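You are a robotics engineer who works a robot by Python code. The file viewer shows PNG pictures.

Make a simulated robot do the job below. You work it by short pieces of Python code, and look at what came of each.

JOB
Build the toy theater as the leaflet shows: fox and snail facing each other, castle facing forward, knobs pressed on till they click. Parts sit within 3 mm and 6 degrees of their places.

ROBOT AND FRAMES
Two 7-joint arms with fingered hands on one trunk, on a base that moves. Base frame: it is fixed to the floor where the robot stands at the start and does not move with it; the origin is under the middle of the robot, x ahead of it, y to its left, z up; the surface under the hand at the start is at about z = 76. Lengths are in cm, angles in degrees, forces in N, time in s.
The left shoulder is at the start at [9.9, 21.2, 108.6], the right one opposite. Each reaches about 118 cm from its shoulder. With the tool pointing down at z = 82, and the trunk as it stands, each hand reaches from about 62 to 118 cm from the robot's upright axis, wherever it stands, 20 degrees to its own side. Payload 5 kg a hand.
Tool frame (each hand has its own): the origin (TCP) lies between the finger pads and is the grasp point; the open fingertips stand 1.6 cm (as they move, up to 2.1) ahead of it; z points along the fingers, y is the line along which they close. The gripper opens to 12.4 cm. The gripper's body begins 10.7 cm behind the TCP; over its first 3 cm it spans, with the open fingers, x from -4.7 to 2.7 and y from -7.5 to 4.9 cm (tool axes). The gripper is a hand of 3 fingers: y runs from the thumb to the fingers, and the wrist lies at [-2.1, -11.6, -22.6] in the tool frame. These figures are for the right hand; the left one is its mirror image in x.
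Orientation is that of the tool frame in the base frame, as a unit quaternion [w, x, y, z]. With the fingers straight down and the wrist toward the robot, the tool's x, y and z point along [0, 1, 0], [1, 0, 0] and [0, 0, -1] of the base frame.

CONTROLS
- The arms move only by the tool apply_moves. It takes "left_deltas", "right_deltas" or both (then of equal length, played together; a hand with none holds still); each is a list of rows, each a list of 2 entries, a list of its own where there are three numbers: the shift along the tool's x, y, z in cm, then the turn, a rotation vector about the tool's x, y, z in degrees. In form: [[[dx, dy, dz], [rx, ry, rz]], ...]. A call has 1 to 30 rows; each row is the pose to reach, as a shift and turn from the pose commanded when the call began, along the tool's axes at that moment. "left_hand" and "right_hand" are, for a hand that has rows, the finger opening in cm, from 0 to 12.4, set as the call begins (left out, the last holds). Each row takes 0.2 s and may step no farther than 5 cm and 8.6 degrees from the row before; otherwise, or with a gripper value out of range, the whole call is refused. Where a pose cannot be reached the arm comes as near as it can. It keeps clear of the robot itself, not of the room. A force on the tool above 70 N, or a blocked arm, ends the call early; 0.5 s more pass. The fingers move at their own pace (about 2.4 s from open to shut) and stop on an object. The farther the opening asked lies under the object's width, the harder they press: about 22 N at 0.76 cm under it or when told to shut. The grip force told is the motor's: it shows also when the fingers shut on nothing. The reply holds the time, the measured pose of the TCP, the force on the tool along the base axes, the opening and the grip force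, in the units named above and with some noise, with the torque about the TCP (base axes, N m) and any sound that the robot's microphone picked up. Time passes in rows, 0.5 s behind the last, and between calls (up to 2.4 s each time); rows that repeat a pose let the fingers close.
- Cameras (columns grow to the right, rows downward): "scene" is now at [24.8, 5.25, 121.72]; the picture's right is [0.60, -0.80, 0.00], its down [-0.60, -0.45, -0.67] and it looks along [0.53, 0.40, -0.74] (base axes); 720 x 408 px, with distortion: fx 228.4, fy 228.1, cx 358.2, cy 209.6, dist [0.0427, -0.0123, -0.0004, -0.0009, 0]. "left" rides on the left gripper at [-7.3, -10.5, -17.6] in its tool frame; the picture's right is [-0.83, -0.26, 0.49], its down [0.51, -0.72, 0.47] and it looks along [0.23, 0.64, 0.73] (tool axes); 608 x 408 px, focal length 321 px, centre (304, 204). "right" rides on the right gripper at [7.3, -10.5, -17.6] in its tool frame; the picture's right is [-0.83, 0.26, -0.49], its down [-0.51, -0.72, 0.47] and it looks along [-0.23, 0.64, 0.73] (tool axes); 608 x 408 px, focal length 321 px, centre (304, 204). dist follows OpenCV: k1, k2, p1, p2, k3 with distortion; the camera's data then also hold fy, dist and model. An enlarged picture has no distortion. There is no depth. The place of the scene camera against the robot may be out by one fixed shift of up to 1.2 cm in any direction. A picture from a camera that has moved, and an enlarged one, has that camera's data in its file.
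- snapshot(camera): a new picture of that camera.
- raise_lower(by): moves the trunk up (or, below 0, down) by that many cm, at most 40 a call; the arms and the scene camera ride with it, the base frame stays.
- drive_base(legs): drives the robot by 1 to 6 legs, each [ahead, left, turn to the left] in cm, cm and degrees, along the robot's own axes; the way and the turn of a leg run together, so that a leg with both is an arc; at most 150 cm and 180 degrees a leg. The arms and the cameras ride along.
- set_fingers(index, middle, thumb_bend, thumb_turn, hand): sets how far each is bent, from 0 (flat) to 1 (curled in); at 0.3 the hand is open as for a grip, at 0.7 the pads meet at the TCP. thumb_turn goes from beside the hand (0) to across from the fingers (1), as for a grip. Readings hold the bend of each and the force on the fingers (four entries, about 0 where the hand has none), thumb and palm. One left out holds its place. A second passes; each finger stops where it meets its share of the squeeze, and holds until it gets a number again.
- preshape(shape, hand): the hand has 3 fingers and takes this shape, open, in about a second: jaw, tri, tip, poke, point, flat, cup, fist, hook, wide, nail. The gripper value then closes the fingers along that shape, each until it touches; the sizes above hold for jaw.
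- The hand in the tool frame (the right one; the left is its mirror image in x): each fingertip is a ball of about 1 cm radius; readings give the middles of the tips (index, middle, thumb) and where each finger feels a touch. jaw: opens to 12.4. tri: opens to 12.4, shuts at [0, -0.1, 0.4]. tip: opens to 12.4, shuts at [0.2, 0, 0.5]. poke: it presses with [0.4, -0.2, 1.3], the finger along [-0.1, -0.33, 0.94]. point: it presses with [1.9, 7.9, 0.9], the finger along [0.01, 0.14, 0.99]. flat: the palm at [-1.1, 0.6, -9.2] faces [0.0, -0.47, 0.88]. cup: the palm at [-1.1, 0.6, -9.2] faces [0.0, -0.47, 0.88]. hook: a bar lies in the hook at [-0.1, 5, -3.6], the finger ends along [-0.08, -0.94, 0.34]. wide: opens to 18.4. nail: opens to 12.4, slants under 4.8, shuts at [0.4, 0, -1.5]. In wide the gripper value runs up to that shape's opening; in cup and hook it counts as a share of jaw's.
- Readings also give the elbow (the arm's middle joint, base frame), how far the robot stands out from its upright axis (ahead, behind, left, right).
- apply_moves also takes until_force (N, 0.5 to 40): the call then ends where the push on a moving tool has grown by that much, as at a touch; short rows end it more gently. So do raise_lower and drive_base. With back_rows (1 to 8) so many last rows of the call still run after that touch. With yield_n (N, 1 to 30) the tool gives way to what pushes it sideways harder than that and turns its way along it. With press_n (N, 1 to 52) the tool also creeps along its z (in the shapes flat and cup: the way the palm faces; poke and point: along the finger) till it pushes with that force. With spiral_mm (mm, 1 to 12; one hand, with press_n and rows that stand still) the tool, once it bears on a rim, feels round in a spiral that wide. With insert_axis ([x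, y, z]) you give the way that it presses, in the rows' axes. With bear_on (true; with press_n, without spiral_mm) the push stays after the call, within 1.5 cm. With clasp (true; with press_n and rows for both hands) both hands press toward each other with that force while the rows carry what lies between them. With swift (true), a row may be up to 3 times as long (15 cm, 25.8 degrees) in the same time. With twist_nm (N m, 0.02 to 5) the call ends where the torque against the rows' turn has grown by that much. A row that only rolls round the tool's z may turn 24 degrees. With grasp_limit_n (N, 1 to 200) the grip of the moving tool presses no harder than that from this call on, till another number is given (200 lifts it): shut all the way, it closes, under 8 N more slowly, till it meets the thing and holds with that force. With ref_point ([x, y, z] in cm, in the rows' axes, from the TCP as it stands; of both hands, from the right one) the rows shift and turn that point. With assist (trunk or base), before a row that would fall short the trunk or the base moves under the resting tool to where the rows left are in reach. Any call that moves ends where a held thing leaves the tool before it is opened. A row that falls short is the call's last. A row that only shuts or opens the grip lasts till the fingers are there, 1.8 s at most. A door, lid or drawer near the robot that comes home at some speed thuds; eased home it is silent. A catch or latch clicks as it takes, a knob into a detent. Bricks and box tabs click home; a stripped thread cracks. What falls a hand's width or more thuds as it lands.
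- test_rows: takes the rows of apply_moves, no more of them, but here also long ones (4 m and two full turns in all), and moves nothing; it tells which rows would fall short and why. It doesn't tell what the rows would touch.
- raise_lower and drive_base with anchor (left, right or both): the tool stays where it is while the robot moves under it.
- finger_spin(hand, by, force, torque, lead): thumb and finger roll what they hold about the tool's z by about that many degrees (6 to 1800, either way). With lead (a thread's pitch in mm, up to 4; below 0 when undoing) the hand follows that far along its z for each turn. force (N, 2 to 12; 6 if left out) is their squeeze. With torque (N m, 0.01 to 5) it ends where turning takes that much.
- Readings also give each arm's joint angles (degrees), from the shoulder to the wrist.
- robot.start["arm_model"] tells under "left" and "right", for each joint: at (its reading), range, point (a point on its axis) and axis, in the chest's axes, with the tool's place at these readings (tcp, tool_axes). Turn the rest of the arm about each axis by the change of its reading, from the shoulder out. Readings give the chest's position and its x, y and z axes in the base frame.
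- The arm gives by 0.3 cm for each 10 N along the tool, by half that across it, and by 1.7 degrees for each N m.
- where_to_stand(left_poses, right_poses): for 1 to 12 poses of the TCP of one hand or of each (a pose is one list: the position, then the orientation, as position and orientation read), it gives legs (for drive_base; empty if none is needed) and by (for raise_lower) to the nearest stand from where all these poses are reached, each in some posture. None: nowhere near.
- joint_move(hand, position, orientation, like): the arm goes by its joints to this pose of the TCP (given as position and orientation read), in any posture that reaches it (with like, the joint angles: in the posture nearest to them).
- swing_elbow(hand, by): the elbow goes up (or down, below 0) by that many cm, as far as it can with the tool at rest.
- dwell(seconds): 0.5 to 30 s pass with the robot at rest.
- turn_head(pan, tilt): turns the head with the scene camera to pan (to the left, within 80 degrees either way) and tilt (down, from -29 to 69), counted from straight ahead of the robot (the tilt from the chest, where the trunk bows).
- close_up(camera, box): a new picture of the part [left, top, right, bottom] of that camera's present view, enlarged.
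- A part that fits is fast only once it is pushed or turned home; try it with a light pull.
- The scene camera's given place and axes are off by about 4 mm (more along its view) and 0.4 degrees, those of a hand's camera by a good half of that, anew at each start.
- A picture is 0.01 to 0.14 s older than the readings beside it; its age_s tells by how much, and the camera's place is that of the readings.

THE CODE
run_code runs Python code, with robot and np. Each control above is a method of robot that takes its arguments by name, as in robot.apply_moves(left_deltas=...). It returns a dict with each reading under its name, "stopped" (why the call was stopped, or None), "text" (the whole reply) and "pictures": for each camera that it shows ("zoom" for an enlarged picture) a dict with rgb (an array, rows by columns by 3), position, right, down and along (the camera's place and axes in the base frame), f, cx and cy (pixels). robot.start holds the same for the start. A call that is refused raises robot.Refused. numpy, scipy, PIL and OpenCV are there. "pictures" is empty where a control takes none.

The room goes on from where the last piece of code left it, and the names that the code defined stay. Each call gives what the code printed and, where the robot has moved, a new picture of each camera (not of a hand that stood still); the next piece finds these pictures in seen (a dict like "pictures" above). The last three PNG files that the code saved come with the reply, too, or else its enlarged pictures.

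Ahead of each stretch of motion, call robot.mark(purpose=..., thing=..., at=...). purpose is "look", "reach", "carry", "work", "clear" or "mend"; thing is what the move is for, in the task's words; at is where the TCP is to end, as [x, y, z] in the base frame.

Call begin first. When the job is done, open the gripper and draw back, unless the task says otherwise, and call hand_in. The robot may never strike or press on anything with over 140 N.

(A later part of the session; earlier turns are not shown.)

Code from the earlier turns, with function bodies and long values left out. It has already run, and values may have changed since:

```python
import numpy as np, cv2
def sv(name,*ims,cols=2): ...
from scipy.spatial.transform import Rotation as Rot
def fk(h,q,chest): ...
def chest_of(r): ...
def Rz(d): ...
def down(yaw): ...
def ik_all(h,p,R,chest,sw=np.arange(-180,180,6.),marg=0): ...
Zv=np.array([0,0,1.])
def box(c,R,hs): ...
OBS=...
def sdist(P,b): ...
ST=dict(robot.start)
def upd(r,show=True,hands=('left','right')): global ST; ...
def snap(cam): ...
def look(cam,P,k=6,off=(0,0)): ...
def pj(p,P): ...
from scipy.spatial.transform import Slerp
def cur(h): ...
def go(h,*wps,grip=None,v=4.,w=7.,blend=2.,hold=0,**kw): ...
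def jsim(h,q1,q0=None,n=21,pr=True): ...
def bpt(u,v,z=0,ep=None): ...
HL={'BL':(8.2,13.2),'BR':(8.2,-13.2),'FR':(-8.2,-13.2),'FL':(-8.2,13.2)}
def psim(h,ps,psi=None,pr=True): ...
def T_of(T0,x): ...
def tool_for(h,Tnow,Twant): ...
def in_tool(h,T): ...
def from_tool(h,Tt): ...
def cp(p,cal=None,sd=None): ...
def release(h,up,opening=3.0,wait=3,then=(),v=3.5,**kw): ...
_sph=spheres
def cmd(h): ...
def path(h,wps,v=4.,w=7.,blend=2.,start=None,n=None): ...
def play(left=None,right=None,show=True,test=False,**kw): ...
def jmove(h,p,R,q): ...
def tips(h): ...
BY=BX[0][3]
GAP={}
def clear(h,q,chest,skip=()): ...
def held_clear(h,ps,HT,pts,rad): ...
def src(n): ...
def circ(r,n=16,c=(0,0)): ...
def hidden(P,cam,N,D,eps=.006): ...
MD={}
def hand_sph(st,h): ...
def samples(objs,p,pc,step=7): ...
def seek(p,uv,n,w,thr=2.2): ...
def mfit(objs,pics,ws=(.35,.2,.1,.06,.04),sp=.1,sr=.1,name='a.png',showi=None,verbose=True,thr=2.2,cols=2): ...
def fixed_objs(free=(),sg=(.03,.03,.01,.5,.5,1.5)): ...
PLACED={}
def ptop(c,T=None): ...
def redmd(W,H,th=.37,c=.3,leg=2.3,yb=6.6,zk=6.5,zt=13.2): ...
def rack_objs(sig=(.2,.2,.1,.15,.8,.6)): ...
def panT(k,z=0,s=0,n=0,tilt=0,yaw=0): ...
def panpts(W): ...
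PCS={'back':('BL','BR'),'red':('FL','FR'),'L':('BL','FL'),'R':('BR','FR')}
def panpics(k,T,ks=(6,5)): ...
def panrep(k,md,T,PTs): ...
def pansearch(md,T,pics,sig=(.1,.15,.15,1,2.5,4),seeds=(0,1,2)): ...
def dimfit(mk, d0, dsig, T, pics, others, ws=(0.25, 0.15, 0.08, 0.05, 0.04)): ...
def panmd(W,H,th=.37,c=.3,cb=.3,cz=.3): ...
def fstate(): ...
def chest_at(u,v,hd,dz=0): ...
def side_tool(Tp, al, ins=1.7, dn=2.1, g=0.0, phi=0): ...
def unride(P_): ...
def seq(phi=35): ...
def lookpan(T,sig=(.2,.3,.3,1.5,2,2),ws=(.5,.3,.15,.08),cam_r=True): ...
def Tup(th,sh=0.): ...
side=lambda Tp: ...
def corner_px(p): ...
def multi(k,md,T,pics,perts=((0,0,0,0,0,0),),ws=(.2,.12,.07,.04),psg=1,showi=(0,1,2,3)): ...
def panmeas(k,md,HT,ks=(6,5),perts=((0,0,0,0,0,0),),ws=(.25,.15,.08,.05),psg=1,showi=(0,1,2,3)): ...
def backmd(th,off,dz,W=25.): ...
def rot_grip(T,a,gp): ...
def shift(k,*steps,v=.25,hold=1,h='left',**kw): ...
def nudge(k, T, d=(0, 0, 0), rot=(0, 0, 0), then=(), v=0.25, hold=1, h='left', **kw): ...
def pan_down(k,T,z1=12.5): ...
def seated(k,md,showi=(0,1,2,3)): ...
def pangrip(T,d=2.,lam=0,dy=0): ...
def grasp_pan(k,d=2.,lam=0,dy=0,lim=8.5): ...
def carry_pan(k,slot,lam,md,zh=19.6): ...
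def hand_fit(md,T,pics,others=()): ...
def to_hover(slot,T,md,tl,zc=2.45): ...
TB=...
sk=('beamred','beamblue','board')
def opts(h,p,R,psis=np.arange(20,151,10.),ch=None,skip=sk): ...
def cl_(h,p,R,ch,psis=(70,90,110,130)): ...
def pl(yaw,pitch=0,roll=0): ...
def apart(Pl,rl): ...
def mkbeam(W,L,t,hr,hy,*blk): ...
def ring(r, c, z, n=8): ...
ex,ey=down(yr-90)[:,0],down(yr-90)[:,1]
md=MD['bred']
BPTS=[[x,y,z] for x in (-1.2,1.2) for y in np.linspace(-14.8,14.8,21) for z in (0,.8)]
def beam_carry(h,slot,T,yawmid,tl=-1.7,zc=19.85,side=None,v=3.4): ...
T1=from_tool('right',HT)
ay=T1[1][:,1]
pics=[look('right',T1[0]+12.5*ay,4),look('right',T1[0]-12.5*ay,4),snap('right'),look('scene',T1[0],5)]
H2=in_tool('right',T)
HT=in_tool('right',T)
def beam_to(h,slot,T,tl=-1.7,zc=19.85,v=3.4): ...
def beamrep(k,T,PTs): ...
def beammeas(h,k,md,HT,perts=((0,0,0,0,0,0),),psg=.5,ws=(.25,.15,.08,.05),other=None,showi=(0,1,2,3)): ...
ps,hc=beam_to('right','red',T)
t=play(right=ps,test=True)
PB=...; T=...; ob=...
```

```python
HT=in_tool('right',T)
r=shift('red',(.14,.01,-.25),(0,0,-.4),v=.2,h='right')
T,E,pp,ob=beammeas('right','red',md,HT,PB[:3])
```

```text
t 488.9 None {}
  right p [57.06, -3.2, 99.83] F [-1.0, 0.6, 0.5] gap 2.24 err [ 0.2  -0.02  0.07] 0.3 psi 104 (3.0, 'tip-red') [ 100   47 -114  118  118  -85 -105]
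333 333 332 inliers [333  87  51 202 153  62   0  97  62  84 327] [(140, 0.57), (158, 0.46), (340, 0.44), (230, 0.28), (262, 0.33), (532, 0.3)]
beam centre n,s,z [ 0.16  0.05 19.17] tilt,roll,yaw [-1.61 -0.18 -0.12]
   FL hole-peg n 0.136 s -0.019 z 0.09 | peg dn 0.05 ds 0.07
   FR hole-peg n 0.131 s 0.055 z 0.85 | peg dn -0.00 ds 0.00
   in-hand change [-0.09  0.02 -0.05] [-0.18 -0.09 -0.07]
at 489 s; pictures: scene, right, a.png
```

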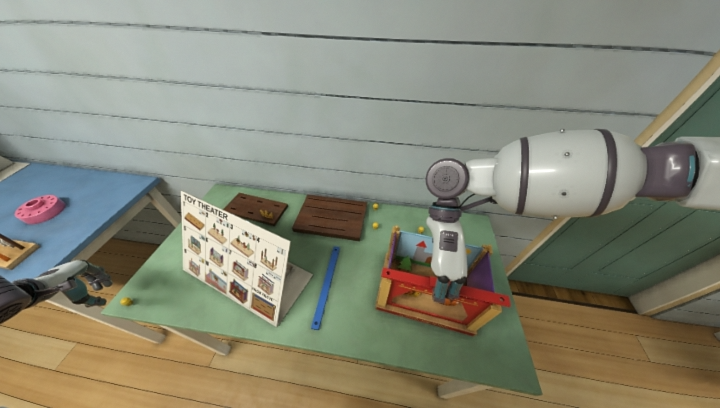

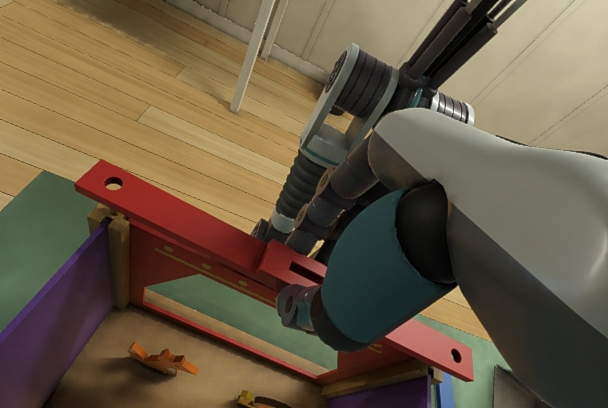

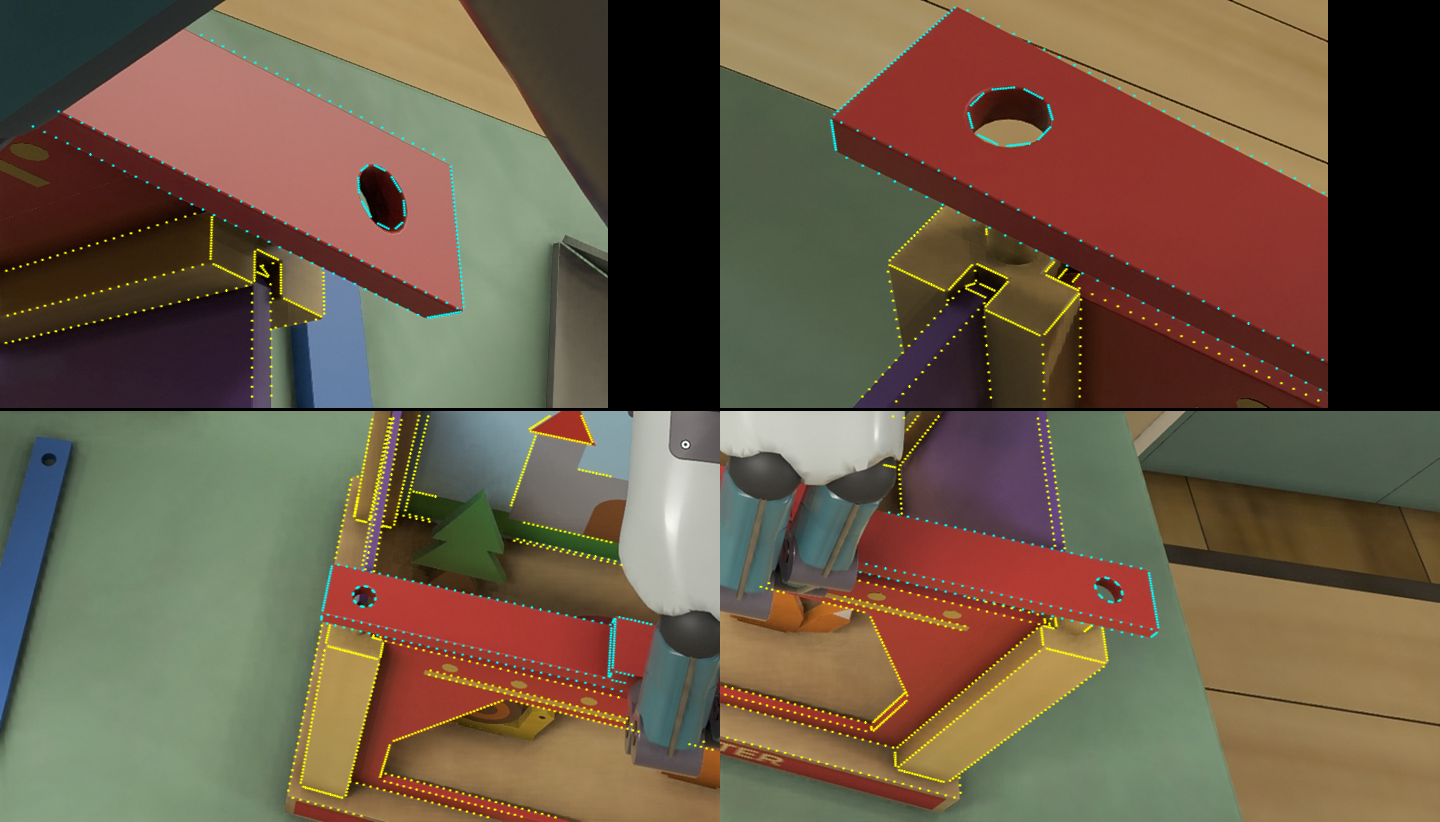

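```python
HT=in_tool('right',T)
r=shift('red',(-.12,-.01,0),(0,0,-.55),v=.14,h='right')
T,E,pp,ob=beammeas('right','red',md,HT,PB[:3])
```

```text
t 490.5 None {}
  right p [56.84, -3.29, 99.27] F [0.5, -0.4, -0.5] gap 2.24 err [ 0.02 -0.06  0.04] 0.2 psi 104 (2.6, 'tip-red') [  99   47 -114  118  117  -84 -105]
333 334 215 inliers [334  87  54 182 145  64   0 101  60  94 294] [(132, 0.53), (152, 0.5), (326, 0.43), (224, 0.28), (256, 0.33), (516, 0.3)]
beam centre n,s,z [ 0.11 -0.03 18.64] tilt,roll,yaw [-1.55 -0.33 -0.11]
   FL hole-peg n 0.085 s -0.108 z -0.43 | peg dn 0.06 ds 0.07
   FR hole-peg n 0.061 s -0.023 z 0.30 | peg dn 0.03 ds -0.00
   in-hand change [ 0.19 -0.07  0.02] [ 0.07 -0.15  0.01]
at 491 s; pictures: scene, right, a.png
```

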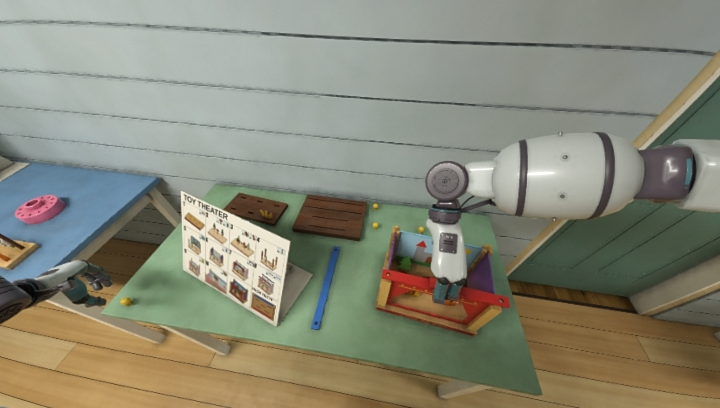

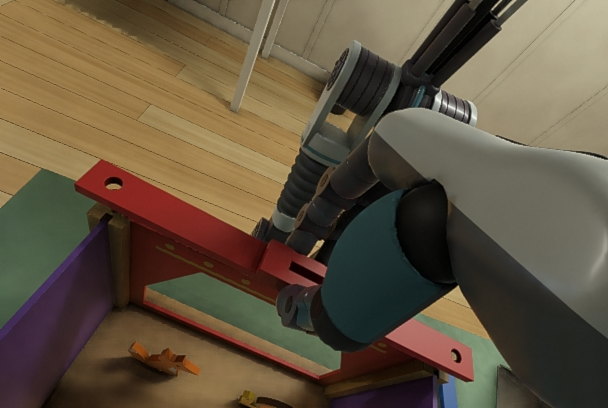

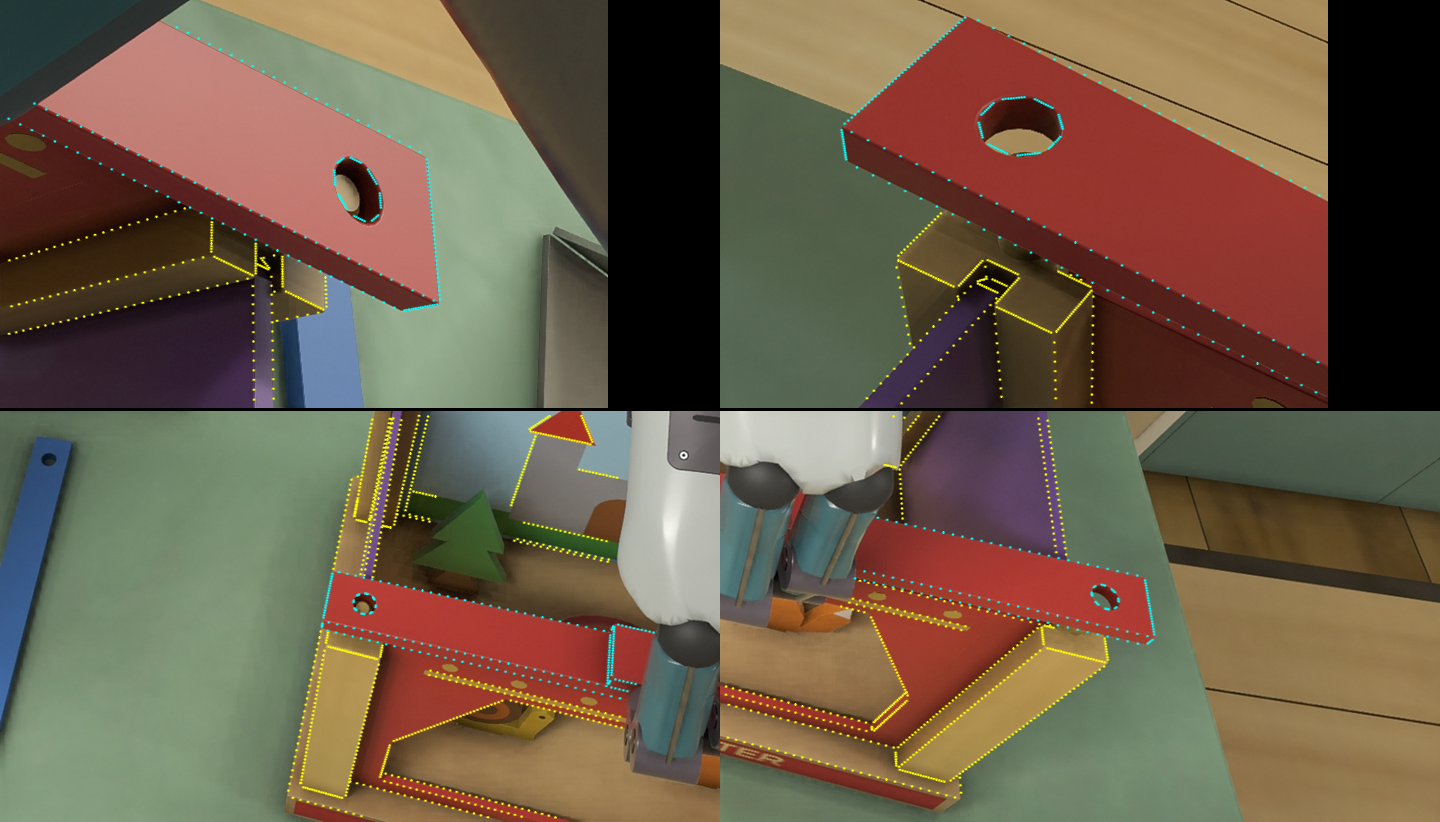

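```python
HT=in_tool('right',T)
r=shift('red',(-.05,.03,-.1),(0,0,-.75),v=.2,h='right')
T,E,pp,ob=beammeas('right','red',md,HT,PB[:3])
```

```text
t 492.1 None {}
  right p [56.78, -3.21, 98.23] F [0.5, 0.6, -0.2] gap 2.25 err [ 0.01  0.03 -0.16] 0.1 psi 104 (1.8, 'tip-red') [  98   46 -114  118  117  -84 -106]
319 218 214 inliers [319  85  54 165 126  64   0  97  67  96 278] [(109, 0.4), (129, 0.47), (316, 0.44), (215, 0.27), (251, 0.31), (506, 0.33)]
beam centre n,s,z [ 0.11  0.04 17.72] tilt,roll,yaw [-1.59 -0.34 -0.04]
   FL hole-peg n 0.053 s -0.026 z -1.36 | peg dn 0.06 ds 0.06
   FR hole-peg n 0.056 s 0.037 z -0.62 | peg dn 0.04 ds 0.01
   in-hand change [ 0.02 -0.03  0.12] [-0.04 -0.01  0.07]
at 492 s; pictures: scene, right, a.png
```

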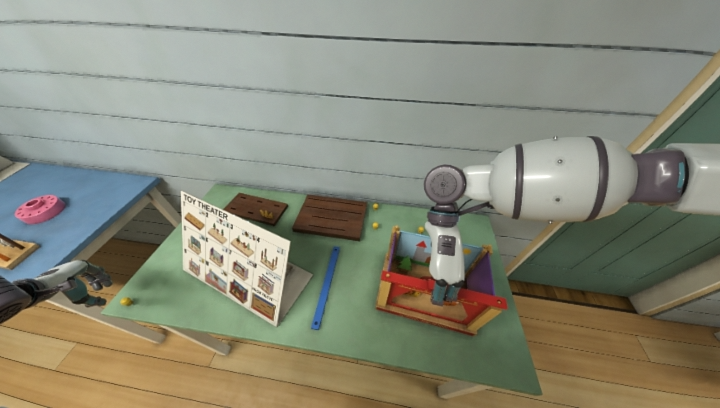

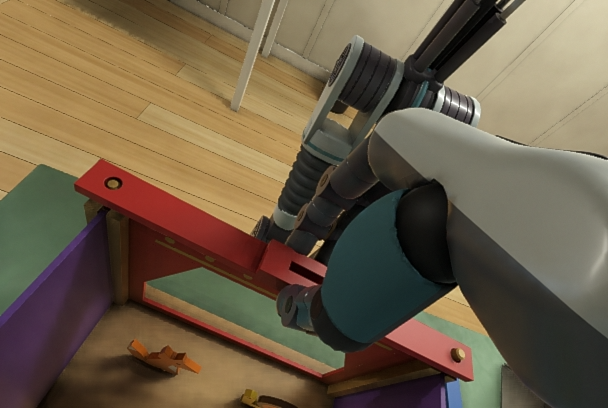

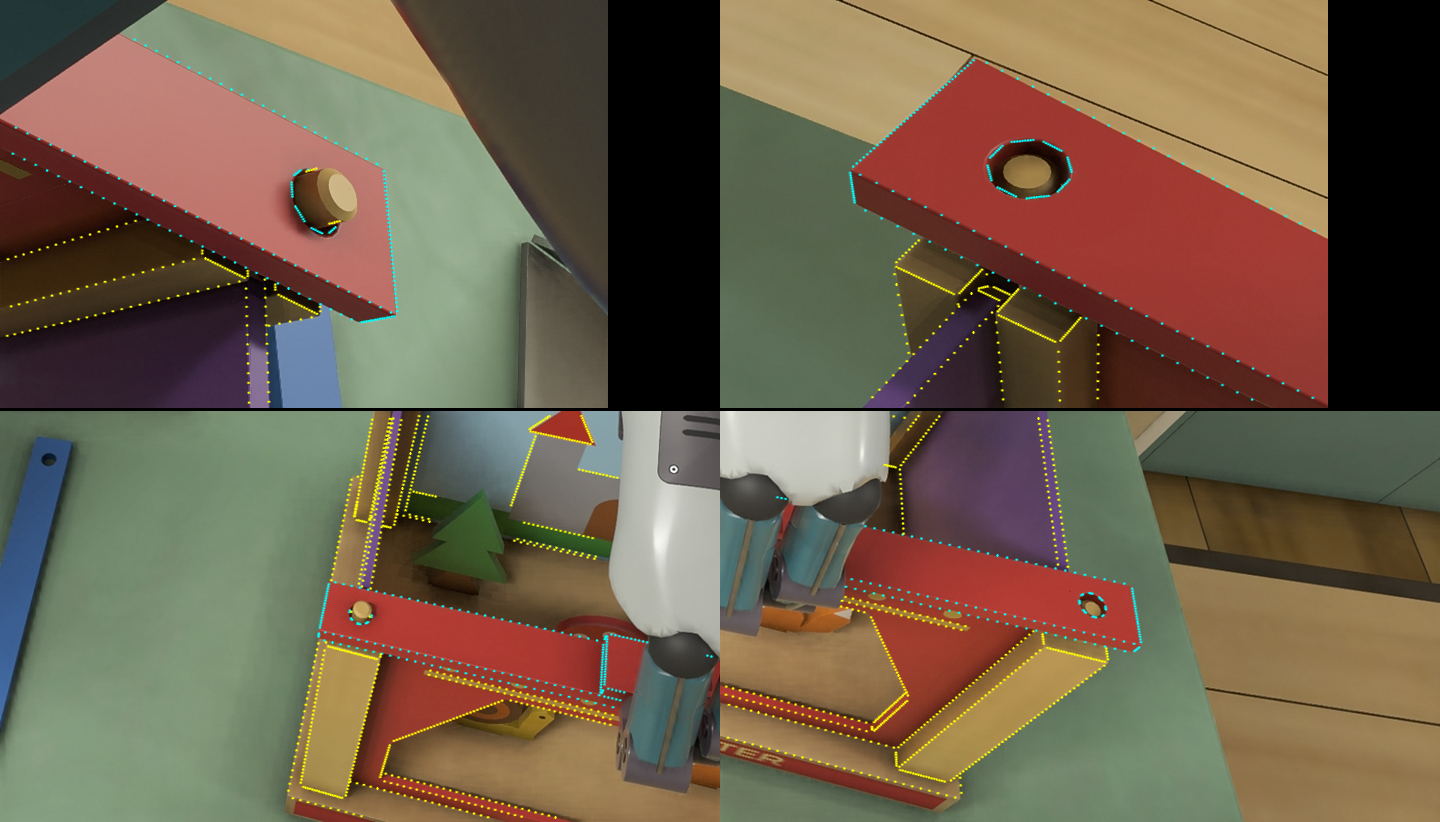

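```python
HT=in_tool('right',T)
r=nudge('red',T,(-.07,0,-.45),(1.55,.3,0),then=[(0,0,-.6)],v=.2,hold=0,h='right',until_force=3)
T,E,pp,ob=beammeas('right','red',md,HT,PB[:1])
```

```text
t 494.2 stopped in row 7 (right hand): the force on the tool changed by as much as was asked; the commanded pose now lies on the row's line, as far along as the tool got {}
  right p [56.74, -3.15, 97.51] F [0.6, -0.4, 0.5] gap 2.33 err [0.01 0.14 0.23] 0.1 psi 104 (1.3, 'tip-red') [  97   47 -114  117  116  -83 -107]
297 inliers [297  87  54 140 113  62   0  98  62  91 250] [(103, 0.41), (83, 0.46), (303, 0.48), (194, 0.23), (251, 0.32), (487, 0.31)]
beam centre n,s,z [ 0.02  0.09 16.94] tilt,roll,yaw [ 0.14 -0.07  0.01]
   FL hole-peg n -0.049 s -0.027 z -1.74 | peg dn 0.07 ds 0.12
   FR hole-peg n -0.019 s 0.093 z -1.80 | peg dn 0.04 ds -0.00
   in-hand change [-0.06 -0.06 -0.06] [ 0.28 -0.09  0.02]
at 494 s; pictures: scene, right, a.png
```

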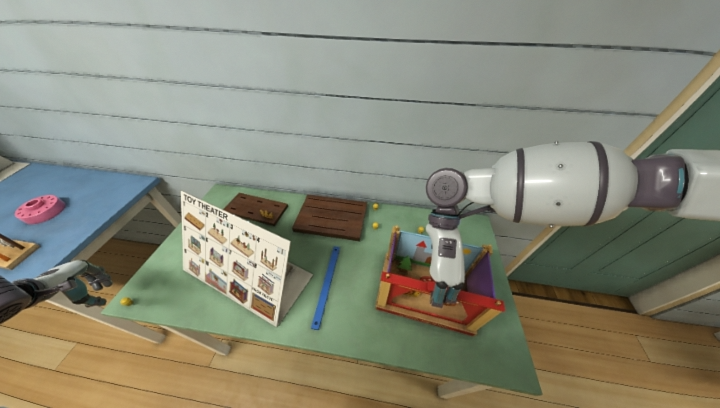

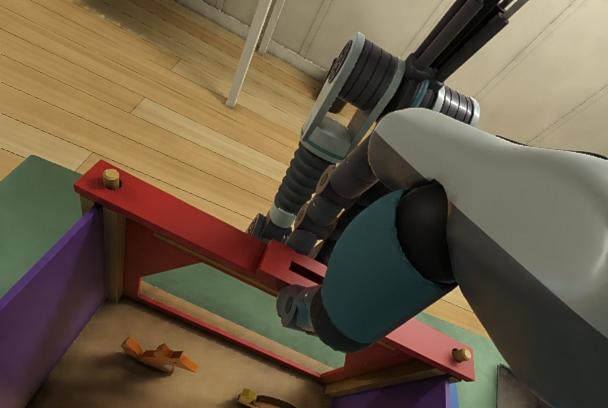

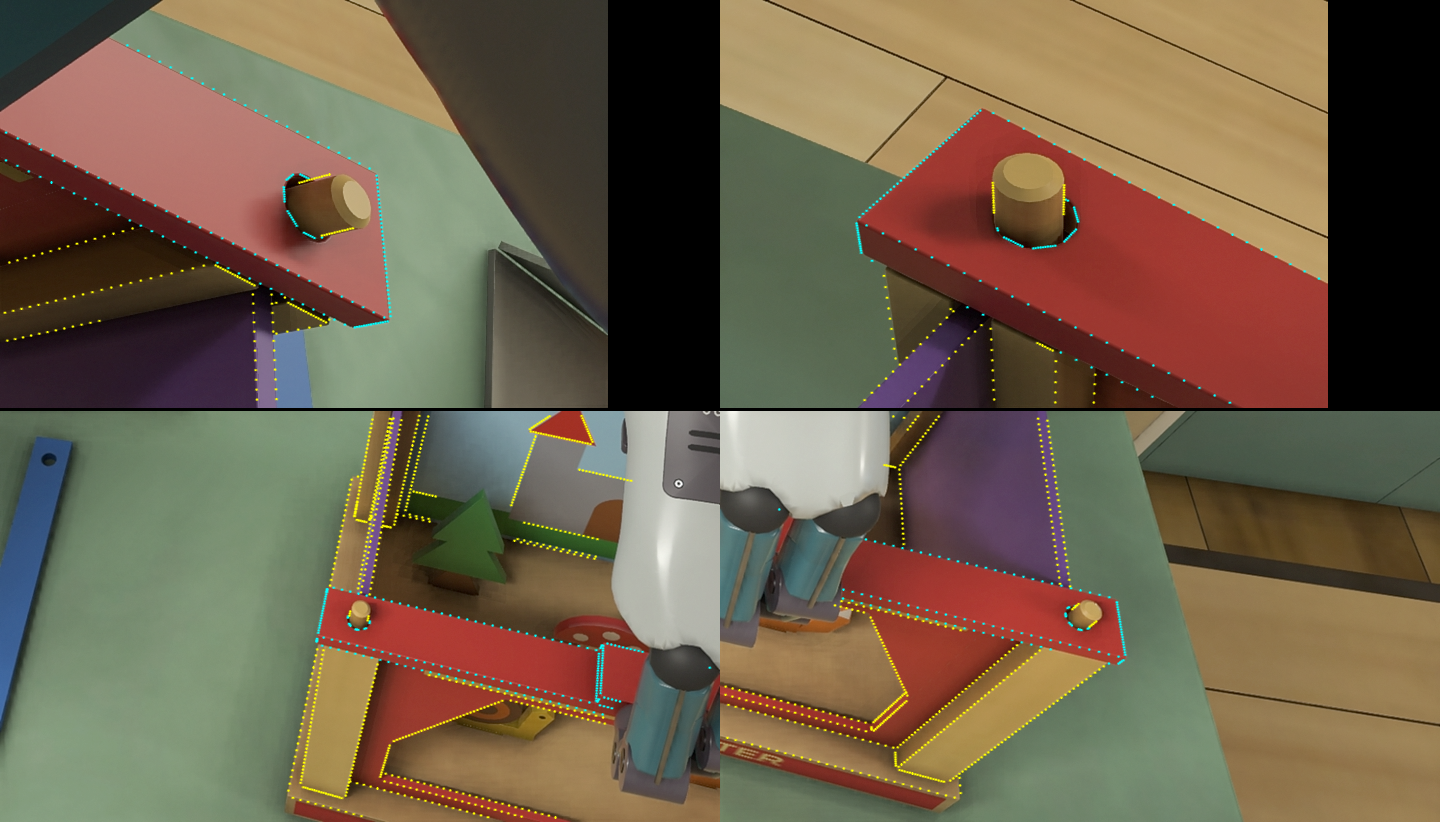

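```python
PLACED['bred']=(MD['bred'],panT('red',16.92,s=.06));OBS['bred']=box(bpt(-8.2,0,17.3),Rz(BY),[1.2,14.8,.4]);OBS['bblock']=box(bpt(-8.2,0,17.7),Rz(BY),[1.2,3,.8])
GAP['right']=3.4;ch=chest_of(ST)
pb_=[look('scene',TB['blue'][0],5),look('scene',TB['blue'][0]+12*TB['blue'][1][:,1],6),look('scene',TB['blue'][0]-12*TB['blue'][1][:,1],6),look('scene',bpt(0,5,10),3.5)]
ob=[dict(n='p',md=MD['bblue'],T=(np.r_[TB['blue'][0][:2],76.04],TB['blue'][1]),sig=(.2,.2,.03,.05,.05,1))]+fixed_objs();mfit(ob,pb_,ws=(.3,.15,.08),name=None);TB['blue']=ob[0]['T'];yb=np.degrees(np.arctan2(TB['blue'][1][1,1],TB['blue'][1][0,1]));print(TB['blue'][0],yb)
for pit,rol in [(0,0),(6,0),(-6,0),(-12,0),(0,-4),(-6,-4)]:
    R=pl(yb+90,pit,rol);print((pit,rol),'z',R[:,2])
    for z in (.5,):
        print('    ',z,[(int(psi),clear('right',q,ch,sk),np.round(q[[2,4,5,6]]).astype(int).tolist()) for psi,q in ik_all('right',TB['blue'][0]+z*Zv,R,ch,sw=np.array([100,110,120,130.]),marg=0) if q[1]<90 and q[5]<0])
GAP.clear()
```

```text
inliers [166 120  47  33  57  46   0  71  87  30  93 104] [(217, 0.48), (178, 0.52), (53, 0.42), (542, 0.36)]
[48.83 28.84 76.03] 23.80079722427653
(0, 0) z [ 0.  0. -1.]
     0.5 [(100, (1.5, 'fore-L'), [-117, 61, -25, 5]), (110, (2.2, 'fore-L'), [-126, 57, -18, 16]), (120, (2.8, 'fore-postFL'), [-134, 44, -12, 36]), (130, (3.3, 'fore-postFL'), [-142, 9, -8, 78])]
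(6, 0) z [-0.1  -0.04 -0.99]
     0.5 [(100, (1.4, 'fore-L'), [-115, 79, -25, -9]), (110, (2.0, 'fore-L'), [-125, 82, -17, -6]), (120, (2.7, 'fore-L'), [-133, 85, -10, -2]), (130, (3.3, 'fore-L'), [-141, 84, -2, 6])]
(-6, 0) z [ 0.1   0.04 -0.99]
     0.5 [(100, (0.2, 'fore-postFL'), [-118, 44, -27, 18]), (110, (0.9, 'fore-postFL'), [-127, 36, -21, 33]), (120, (1.5, 'fore-postFL'), [-135, 21, -17, 55]), (130, (2.2, 'fore-postFL'), [-142, 1, -16, 82])]
(-12, 0) z [ 0.19  0.08 -0.98]
     0.5 [(100, (-0.8, 'fore-postFL'), [-119, 29, -30, 28]), (110, (-0.1, 'fore-postFL'), [-128, 21, -26, 44]), (120, (0.6, 'fore-postFL'), [-136, 10, -24, 63]), (130, (1.3, 'fore-postFL'), [-143, -3, -24, 83])]
(0, -4) z [-0.03  0.06 -1.  ]
     0.5 [(100, (0.0, 'fore-L'), [-116, 61, -20, 4]), (110, (0.7, 'fore-L'), [-126, 52, -14, 19]), (120, (1.3, 'fore-L'), [-134, 27, -8, 51]), (130, (2.0, 'fore-L'), [-142, -23, -8, 108])]
(-6, -4) z [ 0.07  0.11 -0.99]
     0.5 [(100, (-0.8, 'fore-postFL'), [-118, 41, -22, 19]), (110, (-0.2, 'fore-postFL'), [-127, 28, -17, 39]), (120, (0.4, 'fore-postFL'), [-135, 7, -15, 67]), (130, (0.8, 'wrist-bred'), [-143, -17, -16, 97])]
at 494 s; pictures: 2133_zoom.png, 2135_zoom.png, 2137_zoom.png
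```

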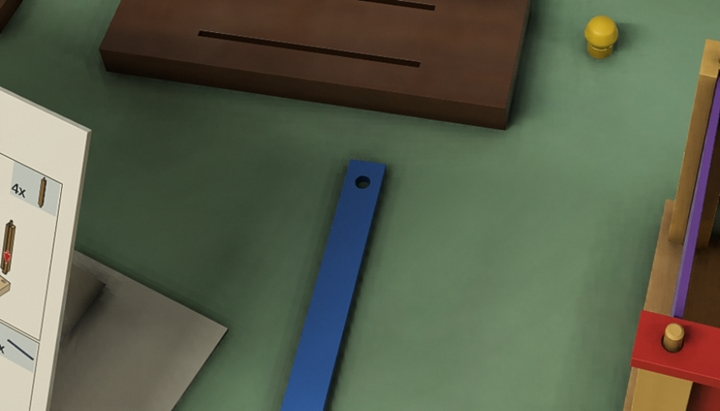

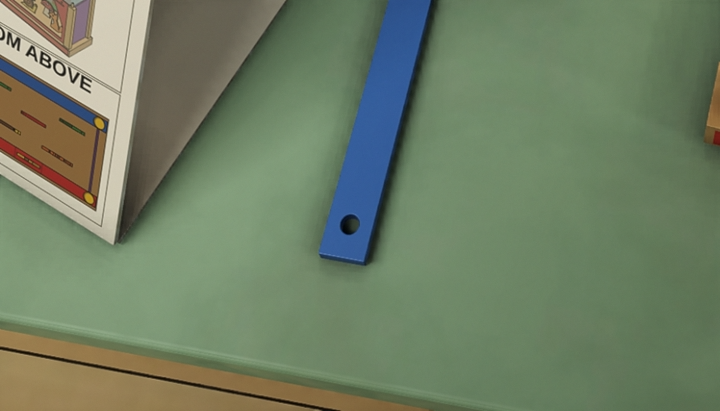

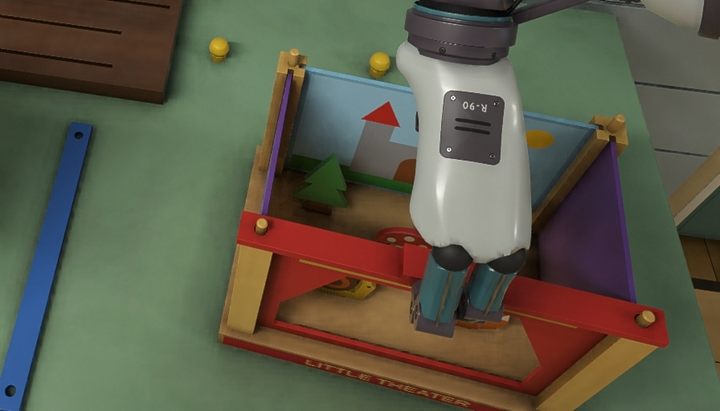

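```python
def spheres(h,q,chest):
    P,r,nm=_sph(h,q,chest);t,R,_,_=fk(h,q,chest);g=GAP.get(h) or ST[h+'_finger_gap'];sx=1 if h=='right' else -1
    K=[([.9,4+g*.36,-4.3],1.2),([-1.6,4+g*.36,-4.3],1.2),([.9,3.7,-9.5],1.3),([-1.6,3.7,-9.5],1.3),([-.7,1.5,-12],3.2),([-.3,-3.6-g*.25,-7],2.2)]
    P=np.vstack([P]+[t+R@(np.array(c)*[sx,1,1]) for c,_ in K]);r=np.r_[r,[x for _,x in K]];nm=nm+['knuck']*len(K)
    return np.vstack([P,t+R@[0,g/2+1,.3],t+R@[0,-g/2-1,.3],t+R@[0,0,-4.5]]),np.r_[r,1.2,1,3.5],nm+['tip','tip','fing']
GAP['right']=3.6;Rb=down(yb+90);ax_=TB['blue'][1][:,1];rt=-Rb[:,1];pb0=TB['blue'][0]
pH=pb0+27*Zv+6*ax_+3*rt
for psi in (115,122):
    q1=[q for _,q in ik_all('right',pH,Rb,ch,sw=np.array([float(psi)])) if q[1]<90 and q[5]<0][0];print(psi,np.round(q1))
    p,R=cur('right');q0=[q for _,q in ik_all('right',p+7*Zv,R,ch,sw=np.array([104.])) if q[1]<90 and q[5]<0][0]
    o=jsim('right',q1,q0=q0);print([x[1] for x in o[::2]])
    q=q1
    for pp_ in path('right',[(pb0+14*Zv+4.5*ax_+2*rt,Rb),(pb0+5*Zv,Rb),(pb0+.5*Zv,Rb)],start=(pH,Rb),v=3):
        q=[q for _,q in ik_all('right',pp_[0],pp_[1],ch,sw=np.array([float(psi)])) if q[1]<90 and q[5]<0][0];print('  ',np.round(pp_[0],1),clear('right',q,ch,sk),np.round(q[4:]))
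GAP.clear()
```

```text
115 [ 111.   26. -121.  112.   98.  -26.   -9.]
min (2.4, 'tip-postFL') [[56.8, -3.2, 104.5], [57.9, 2.5, 102.8], [58.5, 8.5, 101.7], [58.3, 15.0, 101.3], [57.4, 21.8, 101.7], [55.5, 28.5, 103.0]]
[(5.8, 'tip-bblock'), (4.5, 'tip-bblock'), (4.2, 'tip-bblock'), (3.5, 'tip-bred'), (2.4, 'tip-postFL'), (3.1, 'tip-postFL'), (5.0, 'tip-L'), (6.2, 'tip-L'), (8.5, 'tip-postBL'), (9.0, 'knuck-leaf'), (8.0, 'knuck-leaf')]
   [ 55.4  28.5 102.3] (7.5, 'knuck-leaf') [ 97. -25.  -8.]
   [ 55.2  28.6 100.4] (6.6, 'knuck-leaf') [ 95. -24.  -7.]
   [54.8 28.6 97.6] (6.0, 'knuck-leaf') [ 91. -23.  -5.]
   [54.4 28.7 94.8] (6.4, 'knuck-leaf') [ 87. -22.  -3.]
   [54.  28.8 92. ] (6.2, 'knuck-leaf') [ 83. -21.  -0.]
   [53.2 28.8 89.4] (6.3, 'knuck-leaf') [ 78. -19.   3.]
   [52.  28.8 86.8] (5.9, 'knuck-leaf') [ 72. -18.   8.]
   [50.7 28.8 84.4] (5.4, 'cam-postFL') [ 65. -18.  15.]
   [49.5 28.8 81.8] (4.7, 'cam-postFL') [ 58. -17.  20.]
   [48.9 28.8 79.2] (4.3, 'fore-postFL') [ 54. -16.  23.]
   [48.8 28.8 77.3] (3.0, 'fore-postFL') [ 52. -15.  24.]
   [48.8 28.8 76.5] (2.5, 'fore-postFL') [ 52. -15.  24.]
122 [ 116.   23. -127.  112.  105.  -20.  -12.]
min (2.3, 'tip-postFL') [[56.8, -3.2, 104.5], [57.5, 2.8, 102.9], [57.8, 8.9, 101.8], [57.6, 15.4, 101.4], [56.9, 22.0, 101.7], [55.5, 28.5, 103.0]]
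[(5.8, 'tip-bblock'), (4.5, 'tip-bblock'), (4.4, 'tip-bred'), (3.3, 'tip-postFL'), (2.3, 'tip-postFL'), (3.0, 'tip-postFL'), (5.2, 'tip-L'), (6.5, 'tip-L'), (8.8, 'tip-L'), (8.7, 'knuck-leaf'), (8.0, 'knuck-leaf')]
   [ 55.4  28.5 102.3] (7.5, 'knuck-leaf') [104. -19. -11.]
   [ 55.2  28.6 100.4] (6.6, 'knuck-leaf') [100. -18.  -9.]
   [54.8 28.6 97.6] (6.0, 'knuck-leaf') [ 95. -17.  -6.]
   [54.4 28.7 94.8] (6.4, 'knuck-leaf') [ 90. -16.  -2.]
   [54.  28.8 92. ] (6.2, 'knuck-leaf') [ 85. -15.   2.]
   [53.2 28.8 89.4] (6.2, 'knuck-leaf') [ 78. -14.   7.]
   [52.  28.8 86.8] (5.9, 'knuck-leaf') [ 69. -13.  16.]
   [50.7 28.8 84.4] (5.4, 'cam-postFL') [ 59. -13.  25.]
   [49.5 28.8 81.8] (4.7, 'cam-postFL') [ 50. -12.  34.]
   [48.9 28.8 79.2] (4.3, 'cam-bred') [ 43. -12.  39.]
   [48.8 28.8 77.3] (3.4, 'fore-postFL') [ 40. -11.  41.]
   [48.8 28.8 76.5] (2.9, 'fore-postFL') [ 39. -11.  42.]
at 494 s; pictures: none, as the robot has not moved
```

```python
p,R=cur('right');pH=pb0+29*Zv+6*ax_+3*rt;qH=[q for _,q in ik_all('right',pH,Rb,ch,sw=np.array([121.])) if q[1]<90 and q[5]<0][0]
robot.mark(purpose='clear',thing='red beam',at=list(map(float,p+9*Zv)))
r=release('right',[0,0,2.5],opening=3.6,wait=3,then=[(p+[0,2,9.5],R)])
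o=jsim('right',qH)
if min(x[1] for x in o)[0]>3:
    robot.mark(purpose='reach',thing='blue beam',at=list(map(float,pb0+.7*Zv)))
    jmove('right',pH,Rb,qH)
    r=upd(robot.preshape(shape='nail',hand='right'));tips('right')
```

```text
t 497.0 None {}
  right p [56.7, -1.44, 106.84] F [0.4, 0.9, 0.1] gap 3.76 err [-0.04 -0.29 -0.17] 0.2 psi 102 (8.2, 'tip-bblock') [ 104   47 -109  120  124  -88 -104]
min (4.5, 'tip-postFL') [[56.8, -1.6, 106.9], [57.2, 4.1, 105.3], [57.4, 10.0, 104.2], [57.2, 16.1, 103.7], [56.6, 22.3, 103.9], [55.6, 28.4, 105.1]]
t 499.8 stopped None {}
  right p [55.42, 28.48, 104.84] F [-1.2, 0.1, 0.1] T [0.07, 0.0, -0.02] gap 3.76 gf 0.0 el [70.94, -18.81, 148.81] q [115.0, 25.1, -123.4, 112.3, 103.5, -24.1, -11.1]
  err [-0.11 -0.04 -0.19] 0.19073449332862583 psi 118 (9.0, 'knuck-leaf')
t 500.7 stopped None {}
  left p [8.49, 78.89, 85.23] F [0.2, 0.3, 0.7] T [0.01, -0.02, -0.02] gap 3.58 gf 0.1 el [-27.87, 48.38, 132.51] q [107.3, 110.3, -134.5, 102.7, 36.8, -29.9, 63.1]
  right p [55.47, 28.47, 104.88] F [-0.2, 0.0, 0.2] T [0.01, 0.0, -0.02] gap 11.13 gf 0.0 el [71.29, -18.97, 148.95] q [115.1, 25.2, -123.4, 112.3, 103.3, -24.0, -11.1]
  tips [[-0.02, 7.05, 0.28], [-1.23, -0.54, -5.35], [-0.04, -7.06, 0.39]] ff [0.0, 0.1, 0.0]
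at 501 s; pictures: scene, right
```

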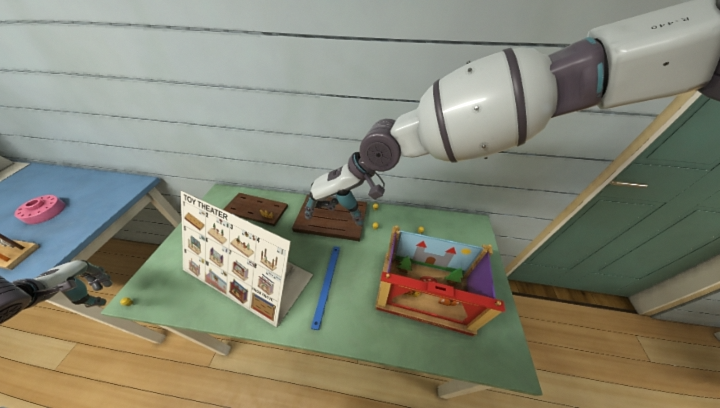

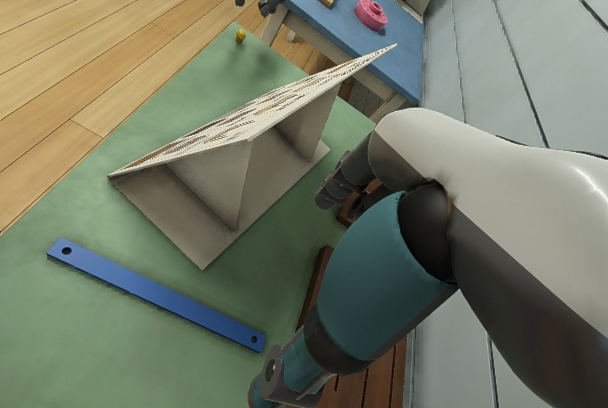

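```python
md=MD['bblue'];Tb=TB['blue']
pics=[look('right',Tb[0]+12.5*ax_,5),look('right',Tb[0]-12.5*ax_,5),look('right',Tb[0],2.4),look('scene',Tb[0],5),look('scene',bpt(0,5,10),3.5)]
ob=[dict(n='p',md=md,T=Tb,sig=(.2,.2,.04,.05,.05,1))]+fixed_objs();mfit(ob,pics,ws=(.3,.15,.08),name='b.png',showi=(0,1));Tb=TB['blue']=ob[0]['T'];yb=np.degrees(np.arctan2(Tb[1][1,1],Tb[1][0,1]));print(Tb[0],yb)
pb0=Tb[0];Rb=down(yb+90)
ps=path('right',[(pb0+22*Zv+5.8*ax_+2.7*rt,Rb,2.2),(pb0+14*Zv+4.5*ax_+2*rt,Rb,2.5),(pb0+7*Zv+.3*ax_,Rb),(pb0+4.5*Zv,Rb,1.3)],v=3,blend=2);t=play(right=ps+[(pb0+.4*Zv,Rb)],test=True);print(t)
if t.startswith('every'):
    r=play(right=ps,right_hand=3.6);tips('right')
    sv('a.png',look('scene',pb0+4*Zv,6),look('right',pb0+2*Zv,2.5),look('scene',bpt(-6,17,20),6))
```

```text
inliers [282  83  45  33  50  36   0 125  50  30 114 122] [(61, 0.35), (58, 0.33), (80, 0.12), (221, 0.44), (655, 0.33)]
[48.81 28.84 76.03] 23.824784966572196
every row is in reach
right fingertips at the last pose, as now bent (base frame): [[46.0, 35.4, 76.2], [50.2, 29.0, 82.1], [51.7, 22.3, 76.3]]
t 508.8 None {}
  right p [48.88, 28.82, 80.72] F [0.2, -0.3, 0.0] gap 3.54 err [ 0.07 -0.02  0.19] 0.2 psi 107 (2.7, 'tip-beamblue') [  87   20 -122  103   60  -22   13]
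  tips [[0.43, 2.7, -1.47], [-1.35, -0.39, -5.76], [0.25, -2.99, -1.64]] ff [0.1, 0.0, 0.1]
at 509 s; pictures: scene, right, b.png, a.png
```

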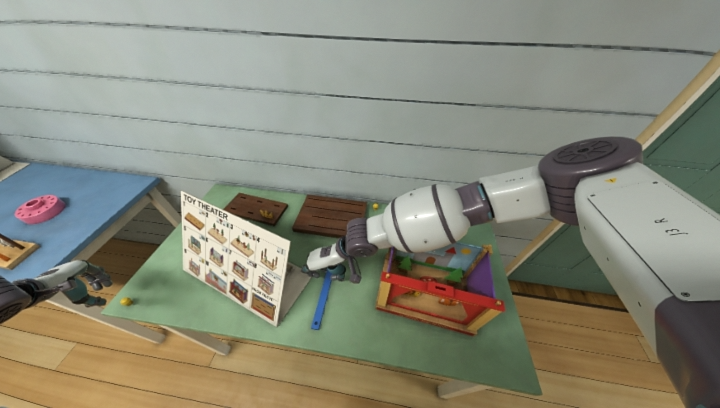

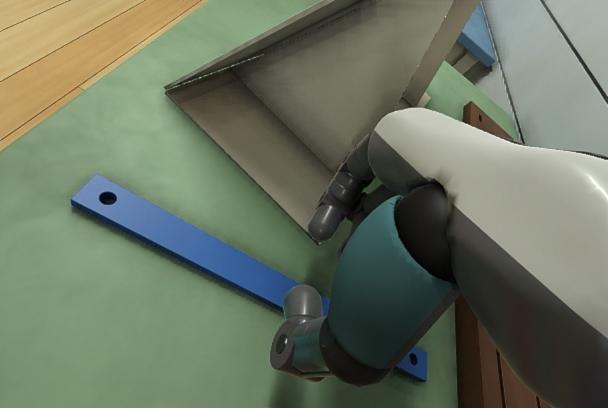

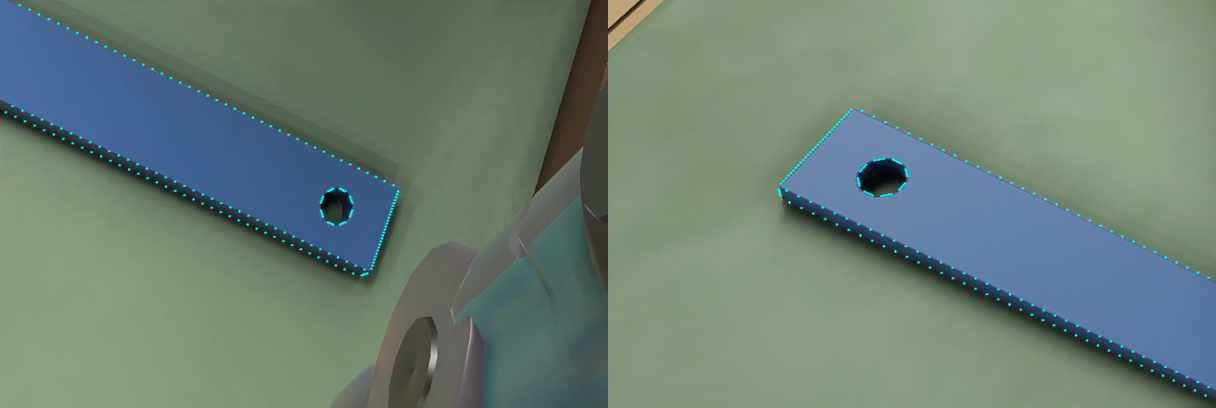

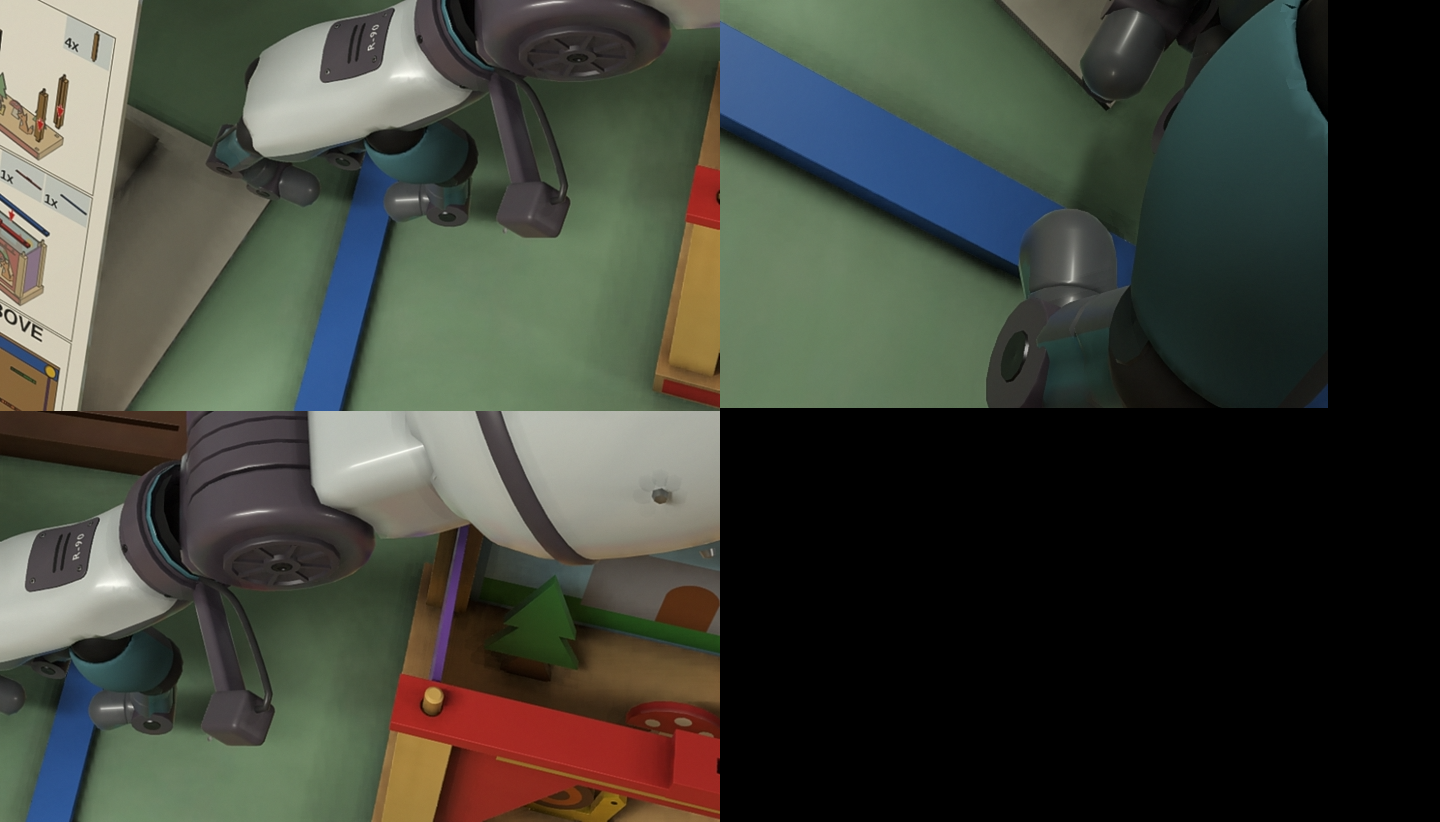

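```python
pg=pb0-.34*Rb[:,0]+.14*Rb[:,1]-.35*Zv
for psi in (98,103,107,112,117,122):
    q=[q for _,q in ik_all('right',pg,Rb,ch,sw=np.array([float(psi)])) if q[1]<90 and q[5]<0][0];P,r_,nm=spheres('right',q,ch)
    dd=np.min([sdist(P,OBS[k]) for k in ('L','postFL','bred','postBL','red')],0);print(psi,np.round(q[4:]),[(nm[i],round(float(dd[i]),1),r_[i]) for i in range(9,15)],fk('right',q,ch)[2][3])
print(ST['right_elbow'] if 'right_elbow' in ST else [k for k in ST if 'elb' in k])
s_=look('scene',bpt(-6,8,28),3);im=s_['rgb'].copy();pc=cp(s_);P,r_,nm=spheres('right',ST['right_joint angles'],ch)
for c,rr in list(zip(P,r_))[7:19]:
    u=pj(pc,c);z=(c-pc['position'])@pc['along'];cv2.circle(im,(int(u[0]),int(u[1])),int(rr*pc['f']/z),(255,255,0),1)
sv('a.png',im)
```

```text
98 [ 62. -26.   2.] [('fore', 13.6, np.float64(6.5)), ('fore', 11.9, np.float64(6.5)), ('fore', 9.6, np.float64(6.3)), ('fore', 7.1, np.float64(5.8)), ('fore', 6.2, np.float64(5.3)), ('wrist', 8.6, np.float64(5.0))] [ 68.91 -16.9  119.97]
103 [ 61. -22.   7.] [('fore', 14.9, np.float64(6.5)), ('fore', 12.9, np.float64(6.5)), ('fore', 10.2, np.float64(6.3)), ('fore', 7.6, np.float64(5.8)), ('fore', 6.5, np.float64(5.3)), ('wrist', 8.6, np.float64(5.0))] [ 69.46 -15.26 122.19]
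107 [ 59. -19.  11.] [('fore', 15.9, np.float64(6.5)), ('fore', 13.4, np.float64(6.5)), ('fore', 10.6, np.float64(6.3)), ('fore', 8.0, np.float64(5.8)), ('fore', 6.7, np.float64(5.3)), ('wrist', 8.6, np.float64(5.0))] [ 69.75 -13.86 123.93]
112 [ 56. -16.  18.] [('fore', 16.7, np.float64(6.5)), ('fore', 13.7, np.float64(6.5)), ('fore', 11.2, np.float64(6.3)), ('fore', 8.6, np.float64(5.8)), ('fore', 7.1, np.float64(5.3)), ('wrist', 8.6, np.float64(5.0))] [ 69.92 -12.03 126.06]
117 [ 50. -13.  27.] [('fore', 17.1, np.float64(6.5)), ('fore', 14.1, np.float64(6.5)), ('fore', 11.8, np.float64(6.3)), ('fore', 9.1, np.float64(5.8)), ('fore', 7.4, np.float64(5.3)), ('wrist', 8.6, np.float64(5.0))] [ 69.87 -10.1  128.11]
122 [ 40. -10.  41.] [('fore', 17.6, np.float64(6.5)), ('fore', 14.6, np.float64(6.5)), ('fore', 12.3, np.float64(6.3)), ('fore', 9.6, np.float64(5.8)), ('fore', 7.7, np.float64(5.3)), ('wrist', 8.6, np.float64(5.0))] [ 69.6   -8.1  130.08]
[70.82, -14.41, 127.56]
at 509 s; pictures: a.png
```

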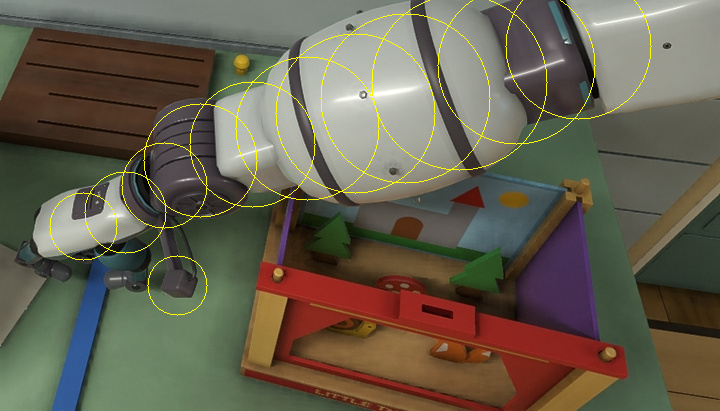

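```python
pg=pb0-.34*Rb[:,0]+.14*Rb[:,1]
r=go('right',(pg+2.2*Zv,Rb,1.),(pg+.6*Zv,Rb,.5),(pg-.9*Zv,Rb,.22),blend=.6,until_force=2.5)
tips('right');print(r.get('right_touch'),(cur('right')[0]-pb0)@Rb)
sv('a.png',look('scene',pb0+2*Zv,6),look('right',pb0+1*Zv,3.5))
```

```text
t 512.4 stopped in row 14 (right hand): the force on the tool changed by as much as was asked; the commanded pose now lies on the row's line, as far along as the tool got {}
  right p [49.19, 29.17, 75.54] F [0.1, 0.5, 0.9] gap 3.61 err [0.12 0.06 0.41] 0.2 psi 108 (-0.2, 'fing-beamblue') [  84   18 -124   98   59  -19   12]
  tips [[0.39, 2.74, -1.49], [-1.35, -0.39, -5.76], [0.25, -2.99, -1.64]] ff [1.0, 0.0, 0.0]
[[0.89, 2.29, -0.43], None, None] [-0.48  0.15  0.49]
at 512 s; pictures: scene, right, a.png
```

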